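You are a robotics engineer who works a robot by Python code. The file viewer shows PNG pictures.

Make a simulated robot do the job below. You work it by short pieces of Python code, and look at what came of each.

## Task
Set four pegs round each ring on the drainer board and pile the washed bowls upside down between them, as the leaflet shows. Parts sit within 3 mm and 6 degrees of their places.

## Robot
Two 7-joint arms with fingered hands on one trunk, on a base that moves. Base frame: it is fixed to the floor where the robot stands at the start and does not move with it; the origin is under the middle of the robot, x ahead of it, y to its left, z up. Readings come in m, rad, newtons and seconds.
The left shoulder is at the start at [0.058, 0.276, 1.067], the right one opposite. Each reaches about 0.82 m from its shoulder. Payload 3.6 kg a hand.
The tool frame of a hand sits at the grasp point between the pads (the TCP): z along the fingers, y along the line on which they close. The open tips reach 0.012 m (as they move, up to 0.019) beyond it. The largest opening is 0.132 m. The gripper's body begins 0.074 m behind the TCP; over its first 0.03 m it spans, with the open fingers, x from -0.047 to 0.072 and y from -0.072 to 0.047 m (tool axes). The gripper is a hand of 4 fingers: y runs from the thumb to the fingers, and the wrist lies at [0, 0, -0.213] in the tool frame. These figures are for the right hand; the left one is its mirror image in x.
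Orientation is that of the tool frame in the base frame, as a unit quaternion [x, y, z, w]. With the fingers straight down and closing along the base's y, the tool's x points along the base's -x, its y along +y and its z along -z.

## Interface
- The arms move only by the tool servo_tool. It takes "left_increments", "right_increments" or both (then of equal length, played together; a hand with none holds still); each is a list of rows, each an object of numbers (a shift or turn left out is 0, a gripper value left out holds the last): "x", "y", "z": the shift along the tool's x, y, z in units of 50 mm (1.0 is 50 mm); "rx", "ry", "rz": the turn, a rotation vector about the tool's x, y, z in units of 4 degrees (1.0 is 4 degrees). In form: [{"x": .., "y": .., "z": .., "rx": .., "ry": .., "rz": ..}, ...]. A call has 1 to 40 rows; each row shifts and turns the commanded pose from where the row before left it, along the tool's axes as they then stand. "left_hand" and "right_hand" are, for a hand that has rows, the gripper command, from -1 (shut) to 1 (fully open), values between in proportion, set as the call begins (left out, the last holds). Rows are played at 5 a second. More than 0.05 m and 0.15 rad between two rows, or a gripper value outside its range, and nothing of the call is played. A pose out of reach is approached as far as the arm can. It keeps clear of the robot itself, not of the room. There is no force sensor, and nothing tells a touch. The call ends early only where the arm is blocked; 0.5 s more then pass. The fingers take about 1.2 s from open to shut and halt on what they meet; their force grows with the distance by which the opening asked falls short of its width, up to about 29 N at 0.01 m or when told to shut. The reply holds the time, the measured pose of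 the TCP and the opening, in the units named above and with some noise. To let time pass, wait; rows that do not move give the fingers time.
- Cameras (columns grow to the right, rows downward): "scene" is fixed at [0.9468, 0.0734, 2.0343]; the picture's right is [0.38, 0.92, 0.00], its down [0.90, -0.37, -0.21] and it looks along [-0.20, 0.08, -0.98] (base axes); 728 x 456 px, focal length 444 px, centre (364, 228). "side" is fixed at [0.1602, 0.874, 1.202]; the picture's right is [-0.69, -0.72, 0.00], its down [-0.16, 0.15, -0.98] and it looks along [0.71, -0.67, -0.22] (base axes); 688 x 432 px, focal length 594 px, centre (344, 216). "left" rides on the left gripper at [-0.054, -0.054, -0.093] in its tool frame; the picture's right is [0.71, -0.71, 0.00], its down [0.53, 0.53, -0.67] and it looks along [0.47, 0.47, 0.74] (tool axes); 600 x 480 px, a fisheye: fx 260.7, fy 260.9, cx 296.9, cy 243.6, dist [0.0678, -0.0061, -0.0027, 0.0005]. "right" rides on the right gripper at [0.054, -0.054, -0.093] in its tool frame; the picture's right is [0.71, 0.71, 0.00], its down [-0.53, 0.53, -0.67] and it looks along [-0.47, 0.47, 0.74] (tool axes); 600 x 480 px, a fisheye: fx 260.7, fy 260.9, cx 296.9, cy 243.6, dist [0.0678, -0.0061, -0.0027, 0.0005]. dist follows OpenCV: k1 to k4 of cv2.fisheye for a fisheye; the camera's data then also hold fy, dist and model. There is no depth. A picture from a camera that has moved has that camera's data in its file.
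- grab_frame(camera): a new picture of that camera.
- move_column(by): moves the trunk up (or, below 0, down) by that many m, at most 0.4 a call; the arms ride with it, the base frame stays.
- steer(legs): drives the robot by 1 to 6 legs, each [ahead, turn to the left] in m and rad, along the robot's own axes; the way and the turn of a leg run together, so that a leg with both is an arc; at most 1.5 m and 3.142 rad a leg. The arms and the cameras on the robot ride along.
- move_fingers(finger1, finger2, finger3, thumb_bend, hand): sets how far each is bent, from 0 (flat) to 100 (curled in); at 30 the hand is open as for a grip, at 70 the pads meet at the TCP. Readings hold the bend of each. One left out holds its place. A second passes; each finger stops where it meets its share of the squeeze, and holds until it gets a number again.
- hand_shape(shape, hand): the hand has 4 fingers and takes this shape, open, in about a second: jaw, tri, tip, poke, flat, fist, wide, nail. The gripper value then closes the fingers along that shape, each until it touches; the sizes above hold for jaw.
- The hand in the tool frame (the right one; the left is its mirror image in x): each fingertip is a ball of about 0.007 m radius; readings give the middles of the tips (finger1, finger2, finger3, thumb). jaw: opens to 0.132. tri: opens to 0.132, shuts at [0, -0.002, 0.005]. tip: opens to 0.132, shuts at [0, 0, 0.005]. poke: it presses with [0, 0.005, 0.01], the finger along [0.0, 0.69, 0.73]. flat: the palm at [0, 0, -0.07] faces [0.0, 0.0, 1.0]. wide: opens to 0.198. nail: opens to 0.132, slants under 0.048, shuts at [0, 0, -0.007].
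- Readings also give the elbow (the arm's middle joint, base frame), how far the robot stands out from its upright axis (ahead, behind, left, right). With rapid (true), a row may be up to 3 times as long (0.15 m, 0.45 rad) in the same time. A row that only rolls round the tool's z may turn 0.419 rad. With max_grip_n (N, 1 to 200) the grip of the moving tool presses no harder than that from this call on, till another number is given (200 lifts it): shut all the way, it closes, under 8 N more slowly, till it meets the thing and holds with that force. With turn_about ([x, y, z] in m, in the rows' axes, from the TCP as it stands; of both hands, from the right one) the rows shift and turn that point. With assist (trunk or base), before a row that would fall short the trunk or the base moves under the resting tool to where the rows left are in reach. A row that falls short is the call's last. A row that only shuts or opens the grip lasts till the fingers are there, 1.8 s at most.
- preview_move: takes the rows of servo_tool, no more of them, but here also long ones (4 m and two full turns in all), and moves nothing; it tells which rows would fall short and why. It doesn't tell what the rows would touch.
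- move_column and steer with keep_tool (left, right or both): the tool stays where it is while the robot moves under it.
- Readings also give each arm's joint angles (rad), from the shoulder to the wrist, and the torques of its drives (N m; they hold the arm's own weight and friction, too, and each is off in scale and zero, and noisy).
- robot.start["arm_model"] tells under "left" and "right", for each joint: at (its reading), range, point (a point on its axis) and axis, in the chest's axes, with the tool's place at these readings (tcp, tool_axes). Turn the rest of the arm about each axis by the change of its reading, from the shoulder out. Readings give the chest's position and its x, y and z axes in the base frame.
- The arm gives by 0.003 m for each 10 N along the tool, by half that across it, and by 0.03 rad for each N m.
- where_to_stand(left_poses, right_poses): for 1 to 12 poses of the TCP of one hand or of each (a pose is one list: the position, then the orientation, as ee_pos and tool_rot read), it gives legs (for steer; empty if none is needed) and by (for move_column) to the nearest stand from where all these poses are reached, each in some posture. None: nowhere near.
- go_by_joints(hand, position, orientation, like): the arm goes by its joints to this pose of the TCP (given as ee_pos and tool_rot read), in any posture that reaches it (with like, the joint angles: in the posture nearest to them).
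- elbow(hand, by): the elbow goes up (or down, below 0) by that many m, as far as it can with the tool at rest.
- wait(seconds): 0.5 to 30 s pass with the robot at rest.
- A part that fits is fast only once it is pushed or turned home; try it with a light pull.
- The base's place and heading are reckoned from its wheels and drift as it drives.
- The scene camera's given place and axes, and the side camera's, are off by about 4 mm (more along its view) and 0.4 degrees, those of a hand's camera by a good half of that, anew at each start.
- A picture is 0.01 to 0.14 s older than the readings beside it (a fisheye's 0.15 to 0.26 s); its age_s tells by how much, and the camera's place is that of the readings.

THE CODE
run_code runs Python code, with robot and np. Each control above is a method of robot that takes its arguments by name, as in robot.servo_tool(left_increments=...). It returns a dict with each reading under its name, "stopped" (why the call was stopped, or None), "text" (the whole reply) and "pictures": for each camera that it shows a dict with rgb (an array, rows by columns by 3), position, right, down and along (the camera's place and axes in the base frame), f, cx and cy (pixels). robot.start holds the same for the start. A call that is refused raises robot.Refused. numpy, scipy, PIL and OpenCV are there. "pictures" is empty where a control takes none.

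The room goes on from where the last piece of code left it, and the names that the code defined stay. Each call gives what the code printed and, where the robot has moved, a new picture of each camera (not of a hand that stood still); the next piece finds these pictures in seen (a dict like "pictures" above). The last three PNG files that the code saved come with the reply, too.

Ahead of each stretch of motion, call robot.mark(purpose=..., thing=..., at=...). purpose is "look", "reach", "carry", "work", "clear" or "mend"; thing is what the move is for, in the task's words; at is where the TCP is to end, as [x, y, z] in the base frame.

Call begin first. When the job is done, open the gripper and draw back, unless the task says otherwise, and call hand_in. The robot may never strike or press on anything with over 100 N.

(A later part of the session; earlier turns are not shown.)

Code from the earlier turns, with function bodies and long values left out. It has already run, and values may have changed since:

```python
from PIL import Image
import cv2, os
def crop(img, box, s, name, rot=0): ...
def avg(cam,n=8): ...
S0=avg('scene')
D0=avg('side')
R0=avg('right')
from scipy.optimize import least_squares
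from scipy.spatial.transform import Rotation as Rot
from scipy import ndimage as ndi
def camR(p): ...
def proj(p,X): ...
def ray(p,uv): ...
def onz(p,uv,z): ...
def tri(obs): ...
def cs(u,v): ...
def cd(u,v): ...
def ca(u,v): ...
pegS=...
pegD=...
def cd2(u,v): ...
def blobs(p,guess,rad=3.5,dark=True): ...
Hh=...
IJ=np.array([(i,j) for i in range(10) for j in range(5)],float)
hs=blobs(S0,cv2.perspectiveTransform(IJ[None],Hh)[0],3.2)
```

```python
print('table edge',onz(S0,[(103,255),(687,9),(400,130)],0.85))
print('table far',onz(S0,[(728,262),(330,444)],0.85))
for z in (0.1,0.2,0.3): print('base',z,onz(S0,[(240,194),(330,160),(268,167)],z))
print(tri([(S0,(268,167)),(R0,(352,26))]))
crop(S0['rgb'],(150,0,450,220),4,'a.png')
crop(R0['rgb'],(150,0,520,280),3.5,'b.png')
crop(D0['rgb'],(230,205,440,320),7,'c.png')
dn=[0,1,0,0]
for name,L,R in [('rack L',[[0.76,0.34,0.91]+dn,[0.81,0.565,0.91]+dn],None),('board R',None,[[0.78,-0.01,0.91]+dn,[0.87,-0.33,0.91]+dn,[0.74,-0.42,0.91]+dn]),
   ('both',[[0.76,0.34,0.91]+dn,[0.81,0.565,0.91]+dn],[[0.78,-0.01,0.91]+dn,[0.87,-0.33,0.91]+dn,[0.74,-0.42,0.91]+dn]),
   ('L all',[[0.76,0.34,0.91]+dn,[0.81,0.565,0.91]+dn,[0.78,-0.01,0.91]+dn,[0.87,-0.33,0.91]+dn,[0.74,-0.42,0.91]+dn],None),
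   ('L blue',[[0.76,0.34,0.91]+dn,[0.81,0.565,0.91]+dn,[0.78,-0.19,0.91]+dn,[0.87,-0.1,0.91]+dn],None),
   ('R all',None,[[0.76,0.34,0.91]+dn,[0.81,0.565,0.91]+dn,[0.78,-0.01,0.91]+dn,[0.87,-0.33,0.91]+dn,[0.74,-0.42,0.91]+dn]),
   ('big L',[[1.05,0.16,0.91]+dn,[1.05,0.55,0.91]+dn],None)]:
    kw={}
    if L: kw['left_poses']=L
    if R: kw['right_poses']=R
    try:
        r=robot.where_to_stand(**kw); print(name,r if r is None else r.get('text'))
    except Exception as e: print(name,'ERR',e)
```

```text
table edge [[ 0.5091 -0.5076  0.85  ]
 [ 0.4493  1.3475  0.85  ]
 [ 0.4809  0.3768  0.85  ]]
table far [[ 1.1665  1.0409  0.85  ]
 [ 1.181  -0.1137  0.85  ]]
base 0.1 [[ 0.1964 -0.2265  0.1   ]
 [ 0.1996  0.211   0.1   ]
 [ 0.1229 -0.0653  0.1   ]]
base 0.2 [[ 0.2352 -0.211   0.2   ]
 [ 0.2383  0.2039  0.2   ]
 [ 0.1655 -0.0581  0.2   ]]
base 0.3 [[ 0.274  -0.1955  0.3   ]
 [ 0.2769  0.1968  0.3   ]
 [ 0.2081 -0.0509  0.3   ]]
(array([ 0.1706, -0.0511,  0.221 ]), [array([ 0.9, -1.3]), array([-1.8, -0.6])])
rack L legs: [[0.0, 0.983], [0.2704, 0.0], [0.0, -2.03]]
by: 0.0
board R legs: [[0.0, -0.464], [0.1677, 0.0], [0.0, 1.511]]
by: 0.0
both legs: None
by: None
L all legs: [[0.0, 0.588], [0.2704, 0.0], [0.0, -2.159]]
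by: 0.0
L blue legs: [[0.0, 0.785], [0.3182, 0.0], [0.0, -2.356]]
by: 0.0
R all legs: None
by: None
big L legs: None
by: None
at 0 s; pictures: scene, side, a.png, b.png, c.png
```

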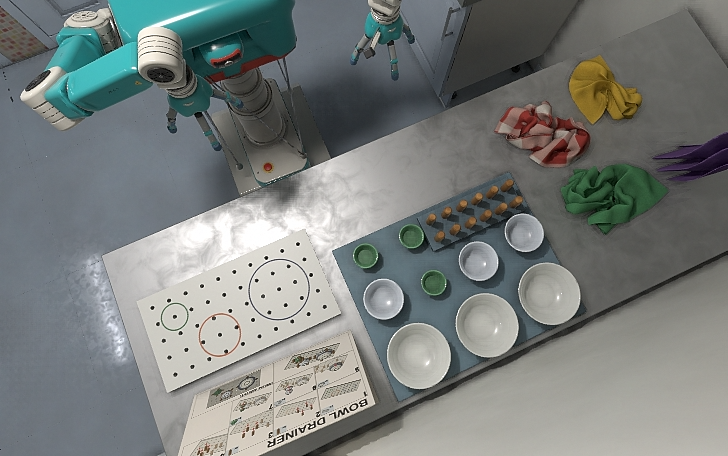

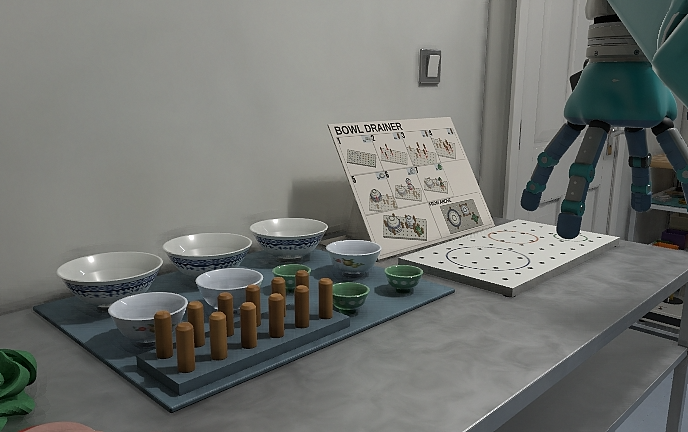

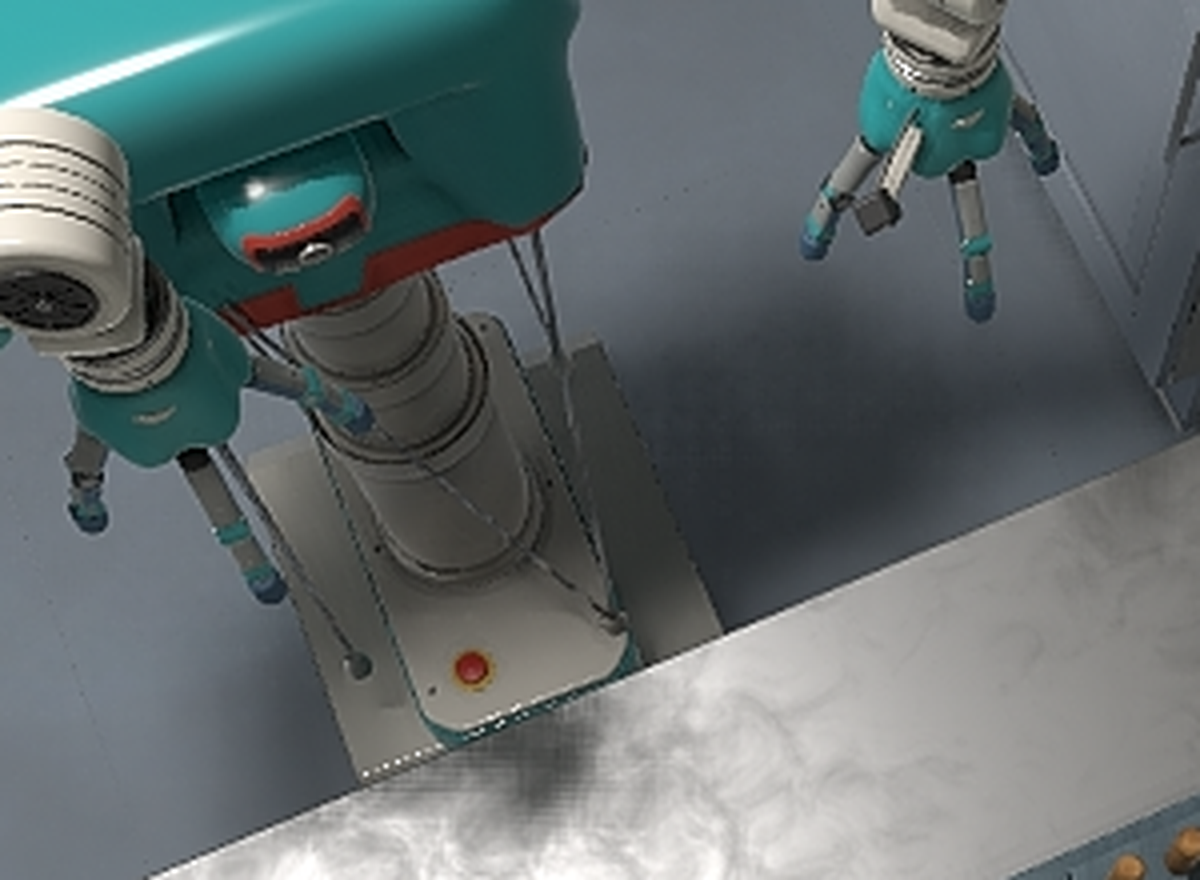

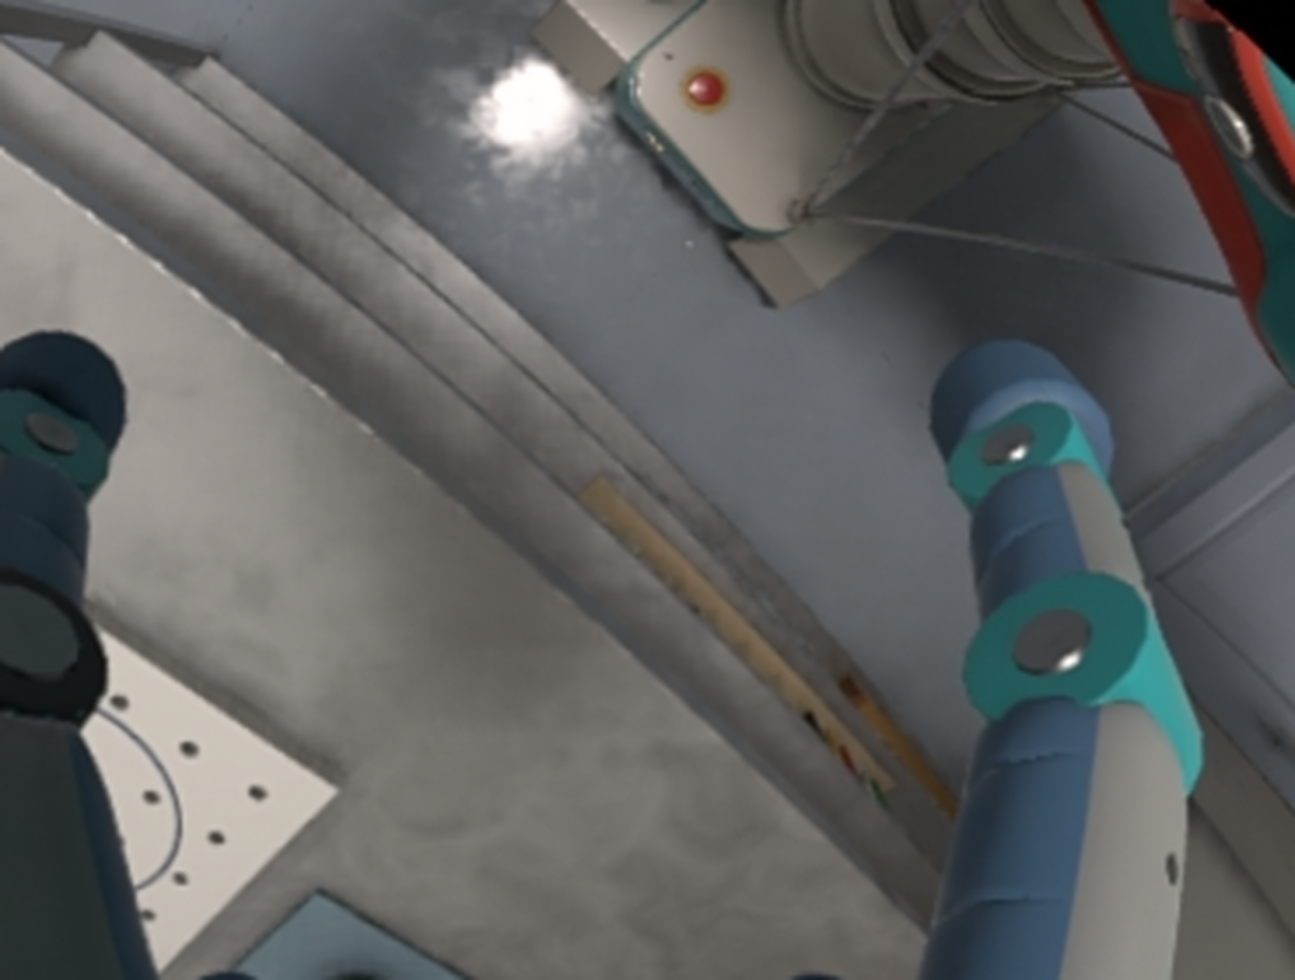

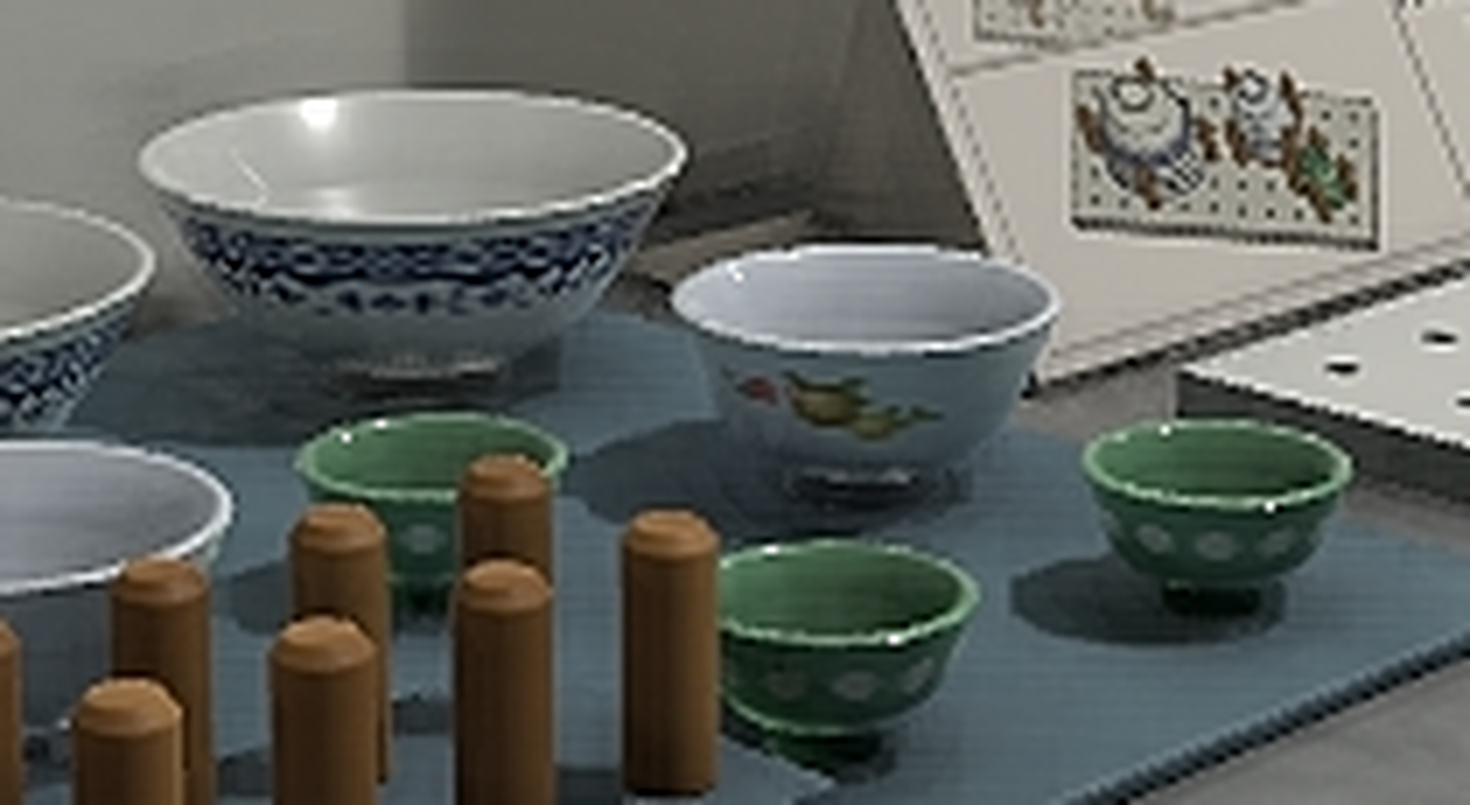

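```python
st=robot.start
def rowto(cur_p,cur_q,p,q):
    R=Rot.from_quat(cur_q); d=R.inv().apply(np.array(p)-np.array(cur_p))/0.05
    r=(R.inv()*Rot.from_quat(q)).as_rotvec()/np.radians(4)
    return dict(x=d[0],y=d[1],z=d[2],rx=r[0],ry=r[1],rz=r[2])
for x in (0.6,0.66,0.7,0.75,0.8,0.85,0.9):
    r=robot.preview_move(left_increments=[rowto(st['left_ee_pos'],st['left_tool_rot'],[x,0.276,0.91],dn)])
    print(x,r['text'])
for L in ([[1.05,0.16,0.91]+dn],[[1.05,0.55,0.91]+dn],[[0.87,0.3,0.91]+dn],[[0.7,0.3,0.91]+dn],[[0.7,0.3,0.5]+dn]):
    print(L,robot.where_to_stand(left_poses=L)['text'])
print(r.keys())
```

```text
0.6 every row is in reach
left fingertips at the last pose, as now bent (base frame): [[0.672, 0.277, 0.905], [0.599, 0.35, 0.905], [0.526, 0.277, 0.905], [0.599, 0.204, 0.905]]
0.66 every row is in reach
left fingertips at the last pose, as now bent (base frame): [[0.732, 0.277, 0.905], [0.659, 0.35, 0.905], [0.586, 0.277, 0.905], [0.659, 0.204, 0.905]]
0.7 left hand would fall short: row 1 (row 1: the arm is stretched; short by 0.051 m and 0.0 rad; no clear posture reaches the last pose from here; it does with the base 0.1 m ahead and 0.0 to the left; it does with the tool turned by [0.0, -0.524, 0.0] rad about the base axes; with assist the robot looks for a place from which the rows are in reach)
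left fingertips at the last pose, as now bent (base frame): [[0.772, 0.278, 0.905], [0.699, 0.35, 0.905], [0.626, 0.277, 0.905], [0.699, 0.204, 0.905]]
0.75 left hand would fall short: row 1 (row 1: the arm is stretched; short by 0.109 m and 0.0 rad; no clear posture reaches the last pose from here; it does with the base 0.2 m ahead and 0.0 to the left; with assist the robot looks for a place from which the rows are in reach)
left fingertips at the last pose, as now bent (base frame): [[0.822, 0.278, 0.905], [0.749, 0.35, 0.905], [0.676, 0.277, 0.905], [0.749, 0.204, 0.905]]
0.8 left hand would fall short: row 1 (row 1: the arm is stretched; short by 0.165 m and 0.0 rad; no clear posture reaches the last pose from here; it does with the base 0.2 m ahead and 0.0 to the left; with assist the robot looks for a place from which the rows are in reach)
left fingertips at the last pose, as now bent (base frame): [[0.872, 0.278, 0.905], [0.799, 0.351, 0.905], [0.726, 0.277, 0.905], [0.799, 0.205, 0.905]]
0.85 left hand would fall short: row 1 (row 1: the arm is stretched; short by 0.22 m and 0.0 rad; no clear posture reaches the last pose from here; it does with the base 0.3 m ahead and 0.0 to the left; with assist the robot looks for a place from which the rows are in reach)
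left fingertips at the last pose, as now bent (base frame): [[0.922, 0.278, 0.905], [0.849, 0.351, 0.905], [0.776, 0.278, 0.905], [0.849, 0.205, 0.905]]
0.9 left hand would fall short: row 1 (row 1: the arm is stretched; short by 0.273 m and 0.0 rad; no clear posture reaches the last pose from here; it does with the base 0.3 m ahead and 0.0 to the left; with assist the robot looks for a place from which the rows are in reach)
left fingertips at the last pose, as now bent (base frame): [[0.972, 0.278, 0.905], [0.899, 0.351, 0.905], [0.826, 0.278, 0.905], [0.899, 0.205, 0.905]]
[[1.05, 0.16, 0.91, 0, 1, 0, 0]] legs: [[0.0, 0.588], [0.2704, 0.0], [0.0, -2.159]]
by: 0.0
[[1.05, 0.55, 0.91, 0, 1, 0, 0]] legs: None
by: None
[[0.87, 0.3, 0.91, 0, 1, 0, 0]] legs: [[0.0, 0.464], [0.1677, 0.0], [0.0, -1.511]]
by: 0.0
[[0.7, 0.3, 0.91, 0, 1, 0, 0]] legs: [[0.15, 0.0], [0.0, -0.262]]
by: 0.0
[[0.7, 0.3, 0.5, 0, 1, 0, 0]] legs: [[0.15, 0.0]]
by: -0.2
dict_keys(['stopped', 'text', 'left hand would fall short', 'left fingertips at the last pose, as now bent (base frame)', 'pictures'])
at 0 s; pictures: scene, side
```

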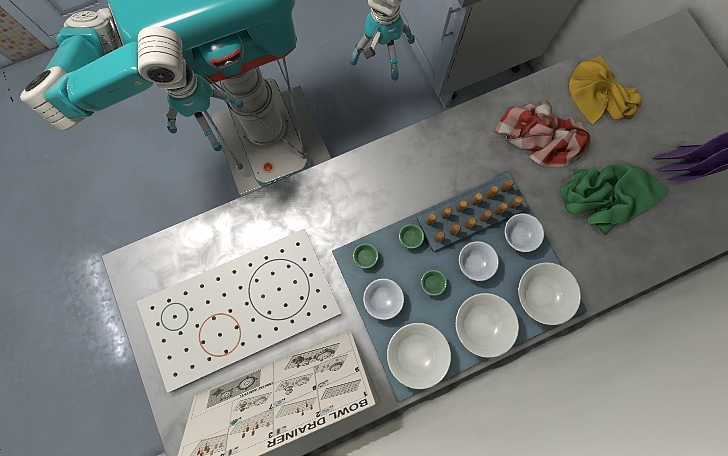

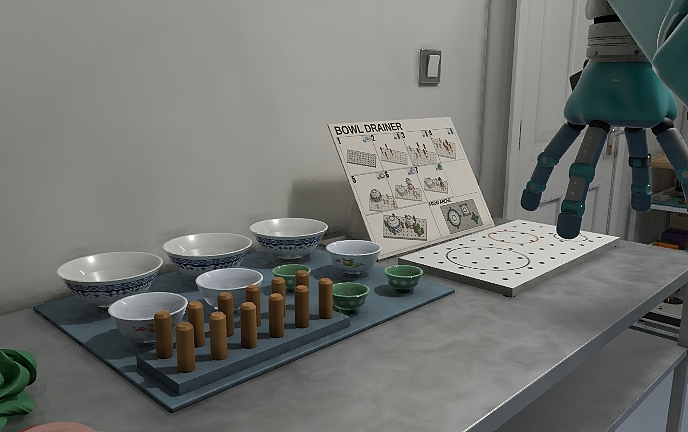

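```python
L0=avg('left')
def cb(u,v): return (150+u/3.5,v/3.5)
def cq(u,v): return (150+u/4,v/4)
crop(L0['rgb'],(320,0,580,200),5,'a.png')
crop(D0['rgb'],(440,220,688,432),4,'b.png')
# base corners from right cam
for z in (0.0,0.12,0.15,0.18):
    print(z,onz(R0,[cb(820,291),cb(776,306),cb(560,3),cb(533,35),cb(730,240)],z)[:,:2].round(3).tolist(), onz(S0,[cq(245,458),cq(600,341),cq(360,779)],z)[:,:2].round(3).tolist())
for z in (0.1,0.15,0.2,0.25,0.4,0.5,0.6):
    print('shelf',z,onz(R0,[cb(213,58),cb(500,281),cb(100,32),cb(400,300),cb(0,45)],z)[:,:2].round(3).tolist())
print(onz(R0,[cb(0,148),cb(370,432),cb(700,700)],0.85))
```

```text
0.0 [[0.178, 0.261], [0.237, 0.239], [0.181, -0.225], [0.232, -0.219], [0.228, 0.132]] [[-0.287, -0.24], [-0.269, 0.224], [0.161, -0.243]]
0.12 [[0.196, 0.224], [0.249, 0.204], [0.198, -0.215], [0.244, -0.21], [0.241, 0.108]] [[-0.214, -0.222], [-0.197, 0.215], [0.207, -0.225]]
0.15 [[0.2, 0.215], [0.252, 0.196], [0.203, -0.213], [0.247, -0.207], [0.244, 0.102]] [[-0.196, -0.217], [-0.179, 0.213], [0.219, -0.22]]
0.18 [[0.204, 0.206], [0.255, 0.187], [0.207, -0.211], [0.25, -0.205], [0.247, 0.096]] [[-0.177, -0.213], [-0.161, 0.211], [0.231, -0.215]]
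shelf 0.1 [[0.494, -0.459], [0.47, -0.036], [0.548, -0.59], [0.568, -0.105], [0.629, -0.688]]
shelf 0.15 [[0.488, -0.445], [0.465, -0.039], [0.54, -0.569], [0.559, -0.106], [0.618, -0.664]]
shelf 0.2 [[0.482, -0.43], [0.46, -0.043], [0.532, -0.549], [0.55, -0.107], [0.606, -0.639]]
shelf 0.25 [[0.476, -0.416], [0.455, -0.047], [0.524, -0.529], [0.541, -0.107], [0.594, -0.615]]
shelf 0.4 [[0.459, -0.372], [0.441, -0.058], [0.499, -0.468], [0.514, -0.11], [0.559, -0.541]]
shelf 0.5 [[0.447, -0.343], [0.432, -0.066], [0.483, -0.428], [0.496, -0.111], [0.536, -0.493]]
shelf 0.6 [[0.436, -0.314], [0.422, -0.073], [0.467, -0.388], [0.478, -0.113], [0.513, -0.444]]
[[ 0.4899 -0.2949  0.85  ]
 [ 0.4853 -0.0872  0.85  ]
 [ 0.471   0.1278  0.85  ]]
at 0 s; pictures: a.png, b.png
```

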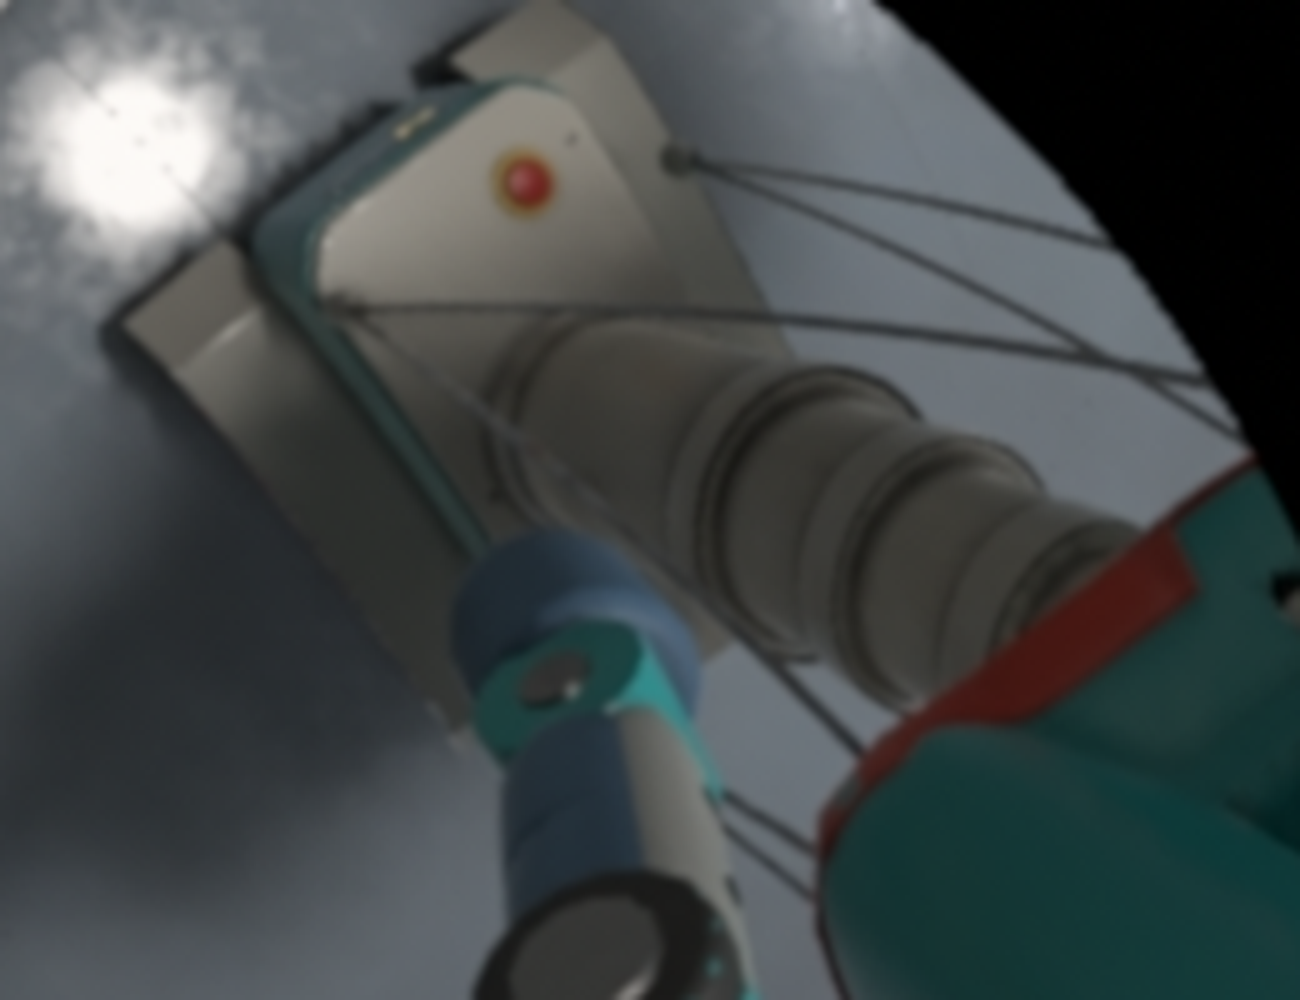

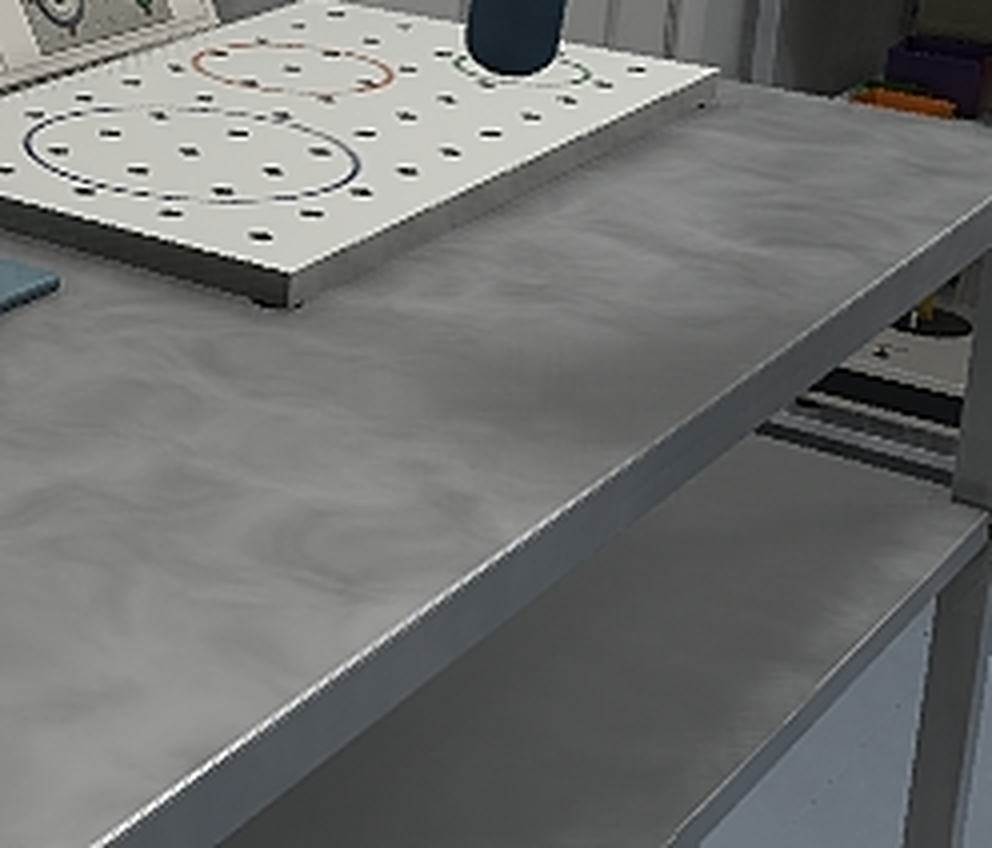

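```python
def holeW(b,ij):
    ij=np.atleast_2d(np.array(ij,float)); c,s=np.cos(b[3]),np.sin(b[3]); pit=0.045
    lx=ij[:,1]*pit; ly=-ij[:,0]*pit
    return np.c_[b[0]+c*lx-s*ly,b[1]+s*lx+c*ly,np.full(len(ij),b[2])]
B0=np.array([0.684,-0.010,0.866,0.033])
def overlay(p,pts,box,s,name,lines=(),col=(255,0,0),r=2,img=None):
    im=np.array(Image.fromarray(p['rgb'] if img is None else img).crop(box).resize((int((box[2]-box[0])*s),int((box[3]-box[1])*s)),Image.BICUBIC))
    for u,v in pts: cv2.circle(im,(int(round((u-box[0])*s-.5)),int(round((v-box[1])*s-.5))),r,col,-1)
    for l in lines:
        q=((np.array(l)-box[:2])*s-.5)
        cv2.polylines(im,[np.round(q*8).astype(np.int32)],False,(0,255,255),1,cv2.LINE_AA,3)
    if name: Image.fromarray(im).save(name)
    return im
ys=np.linspace(-0.5,0.8,30)
def edge(z,dx=0): return np.c_[0.493+dx-0.0323*ys,ys,np.full(30,z)]
overlay(R0,proj(R0,holeW(B0,IJ)),(0,0,450,380),3.2,'a.png',lines=[proj(R0,edge(z)) for z in (0.85,0.6,0.35,0.1)])
overlay(D0,proj(D0,holeW(B0,IJ)),(380,200,688,432),4,'b.png',lines=[proj(D0,edge(z)) for z in (0.85,0.6,0.35,0.1)])
```

```text
at 0 s; pictures: a.png, b.png
```

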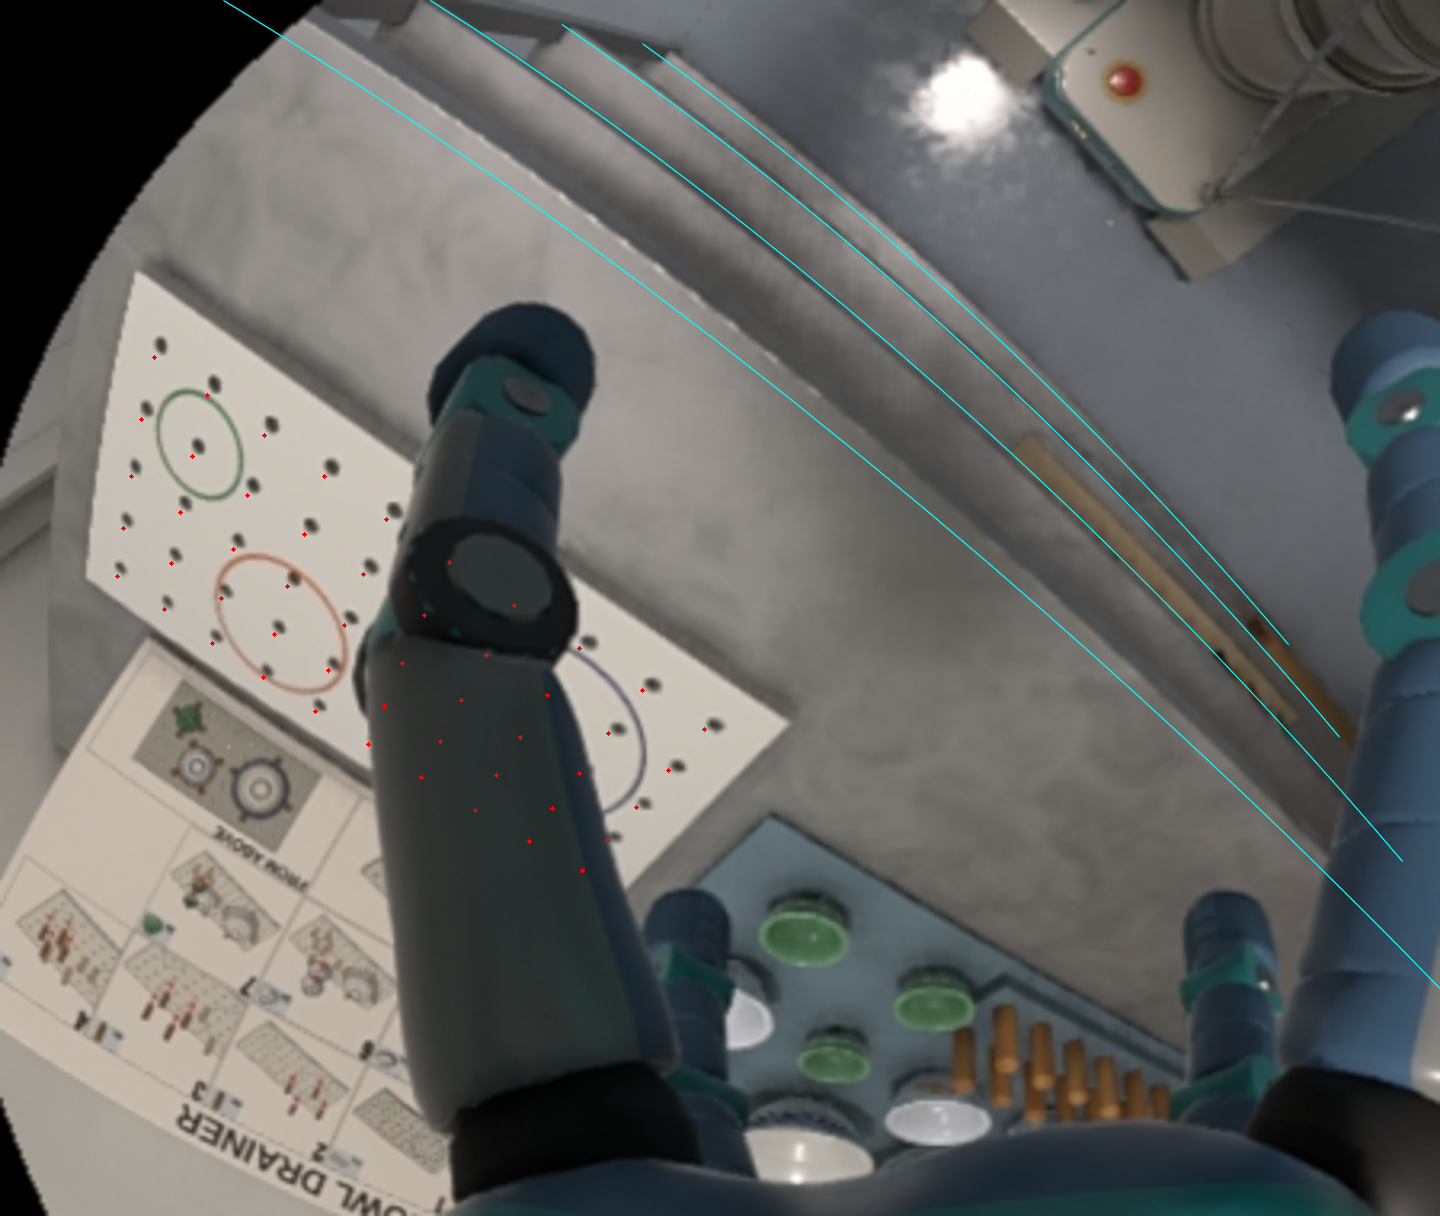

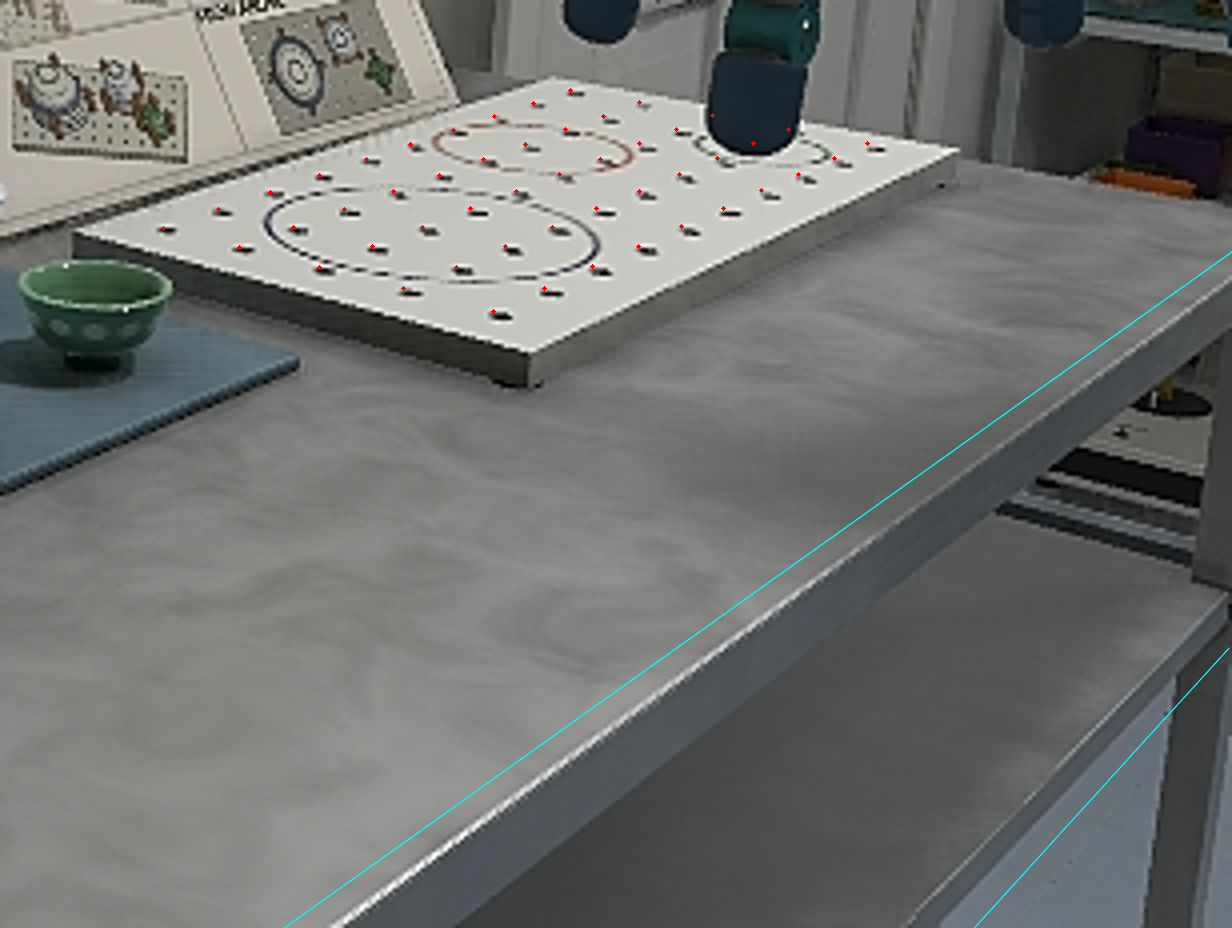

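```python
def adj(p,c):
    q=dict(p); R=camR(p); R2=Rot.from_rotvec(c[3:6]).as_matrix()@R
    q['position']=p['position']+R.T@c[:3]; q['right'],q['down'],q['along']=R2; return q
def findholes(p,b,off=(0,0),rad=3.5,minc=25,maxd=3):
    uv=proj(p,holeW(b,IJ))+off; g=p['rgb'].astype(float).mean(2); out=[]
    for k,(u,v) in enumerate(uv):
        if not(10<u<g.shape[1]-10 and 10<v<g.shape[0]-10): continue
        w=g[int(v)-6:int(v)+7,int(u)-6:int(u)+7]
        if np.percentile(w,35)<140 or np.median(w)-w.min()<minc: continue
        q=blobs(p,[(u,v)],rad)[0]
        if np.linalg.norm(q-(u,v))<maxd: out.append((k,q))
    return np.array([k for k,_ in out]),np.array([q for _,q in out])
kR,uR=findholes(R0,B0,(2.2,-2.5),3.2); kD,uD=findholes(D0,B0,(1.7,0.7),3.0)
print(len(kR),len(kD))
def rackW(r):
    c,s=np.cos(r[3]),np.sin(r[3]); lx=np.repeat([0,0.05],6); ly=np.tile(np.arange(6)*0.045,2)
    return np.c_[r[0]+c*lx-s*ly,r[1]+s*lx+c*ly,np.full(12,r[2])]
pS=np.array([cs(*a) for a in pegS]); pD=np.array([cd(*a) for a in pegD])
matS=np.array([cs(921,60),cs(37,456),cs(1306,752)]); matD=np.array([cd(531,730),cd(1521,313),cd(47,376)])
def res(x):
    S,D,R=adj(S0,x[:6]),adj(D0,x[6:12]),adj(R0,x[12:18]); b=x[18:22]; r=x[22:26]
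    H=holeW(b,IJ); M=np.c_[x[26:32].reshape(3,2),np.full(3,x[32])]
    o=[(proj(S,H)-hs).ravel()/0.3,(proj(D,H[kD])-uD).ravel()/0.4,(proj(R,H[kR])-uR).ravel()/0.5,
       (proj(S,rackW(r))-pS).ravel()/0.5,(proj(D,rackW(r))-pD).ravel()/0.5,(proj(S,M)-matS).ravel()/0.7,(proj(D,M)-matD).ravel()/0.7,
       x[:6]/[.003,.003,.006,.005,.005,.005],x[6:12]/[.003,.003,.006,.005,.005,.005],x[12:18]/[.002,.002,.003,.003,.003,.003]]
    return np.concatenate(o)
x0=np.r_[np.zeros(18),B0,[0.763,0.337,0.926,0.033],[0.714,0.607,0.733,0.067,1.133,0.623,0.853]]
sol=least_squares(res,x0,loss='soft_l1',x_scale=0.001); x=sol.x
print(x[:18].reshape(3,6),x[18:22],x[22:26],x[26:],np.sqrt(np.mean(sol.fun**2)))
cS,cD=x[:6].copy(),x[6:12].copy(); B0=x[18:22].copy(); RK0=x[22:26].copy(); ZM=x[32]
S1,D1,R1=adj(S0,cS),adj(D0,cD),adj(R0,x[12:18])
print('table edge',onz(S1,[(103,255),(687,9),(400,130)],ZM-0.004))
```

```text
31 47
[[-0.0012 -0.0005  0.0069 -0.0067  0.     -0.0036]
 [ 0.0003  0.0009  0.0024 -0.0015 -0.0016  0.0045]
 [ 0.      0.0013 -0.0004  0.0001  0.      0.0027]] [ 0.6762 -0.0067  0.8684  0.0311] [0.7569 0.3385 0.9278 0.0344] [0.7076 0.6064 0.7261 0.0708 1.1241 0.621  0.856 ] 0.45183299570935875
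table edge [[ 0.4996 -0.5009  0.852 ]
 [ 0.445   1.3479  0.852 ]
 [ 0.4739  0.379   0.852 ]]
at 0 s; pictures: none, as the robot has not moved
```

```python
def circ(c,r,n=72,a0=0,a1=2*np.pi):
    a=np.linspace(a0,a1,n); return np.c_[c[0]+r*np.cos(a),c[1]+r*np.sin(a),np.full(n,c[2])]
def samp(img,uv): 
    return np.stack([ndi.map_coordinates(img[...,k].astype(float),[uv[:,1]-.5,uv[:,0]-.5],order=1,mode='nearest') for k in range(3)],1)
bw={'G1':((203,481),63,.037),'G2':((432,382),62,.037),'G3':((543,613),64,.037),'M1':((293,696),102,.057),'M2':((768,506),99,.057),'M3':((996,364),98,.057),'L1':((470,979),162,.064),'L2':((811,826),159,.064),'L3':((1122,668),156,.064)}
BW={}
from scipy.optimize import minimize
for k,(c,r,h) in bw.items():
    C=onz(S1,[cs(*c)],ZM+h)[0]; rr=np.linalg.norm(onz(S1,[cs(c[0]+r,c[1])],ZM+h)[0]-C)
    def f(v):
        a=samp(S1['rgb'],proj(S1,circ([v[0],v[1],ZM+h],v[2]-0.0015))); b=samp(S1['rgb'],proj(S1,circ([v[0],v[1],ZM+h],v[2]+0.0015)))
        return -np.linalg.norm(a-b,axis=1).mean()
    v=minimize(f,[C[0],C[1],rr],method='Nelder-Mead',options=dict(initial_simplex=np.array([C[0],C[1],rr])+np.r_[np.zeros((1,3)),np.eye(3)*0.001],xatol=1e-5)).x
    BW[k]=np.r_[v[:2],ZM+h,v[2]]; print(k,BW[k])
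prof={'G':[(0.014,0),(0.014,0.006),(0.025,0.013),(0.030,0.025)],'M':[(0.022,0),(0.022,0.007),(0.037,0.016),(0.046,0.035)],'L':[(0.03,0),(0.03,0.009),(0.052,0.02),(0.068,0.042)]}
ls=[proj(D1,circ(v[:3],v[3])) for v in BW.values()]
g=np.clip((D1['rgb']/255.)**0.6*255,0,255).astype(np.uint8)
overlay(D1,[],(45,205,440,350),4,'a.png',lines=ls,img=g)
overlay(D1,[],(320,230,435,320),11,'b.png',lines=[],img=g)
overlay(D1,[],(45,240,200,350),9,'c.png',lines=[],img=g)
```

```text
G1 [0.7796 0.1464 0.893  0.0307]
G2 [0.7756 0.2763 0.893  0.0327]
G3 [0.9082 0.2796 0.893  0.0326]
M1 [0.8978 0.1442 0.913  0.0504]
M2 [0.9026 0.4035 0.913  0.0505]
M3 [0.8814 0.5439 0.913  0.0507]
L1 [1.0544 0.1692 0.92   0.0767]
L2 [1.0525 0.3522 0.92   0.0767]
L3 [1.0429 0.5283 0.92   0.0767]
at 0 s; pictures: a.png, b.png, c.png
```

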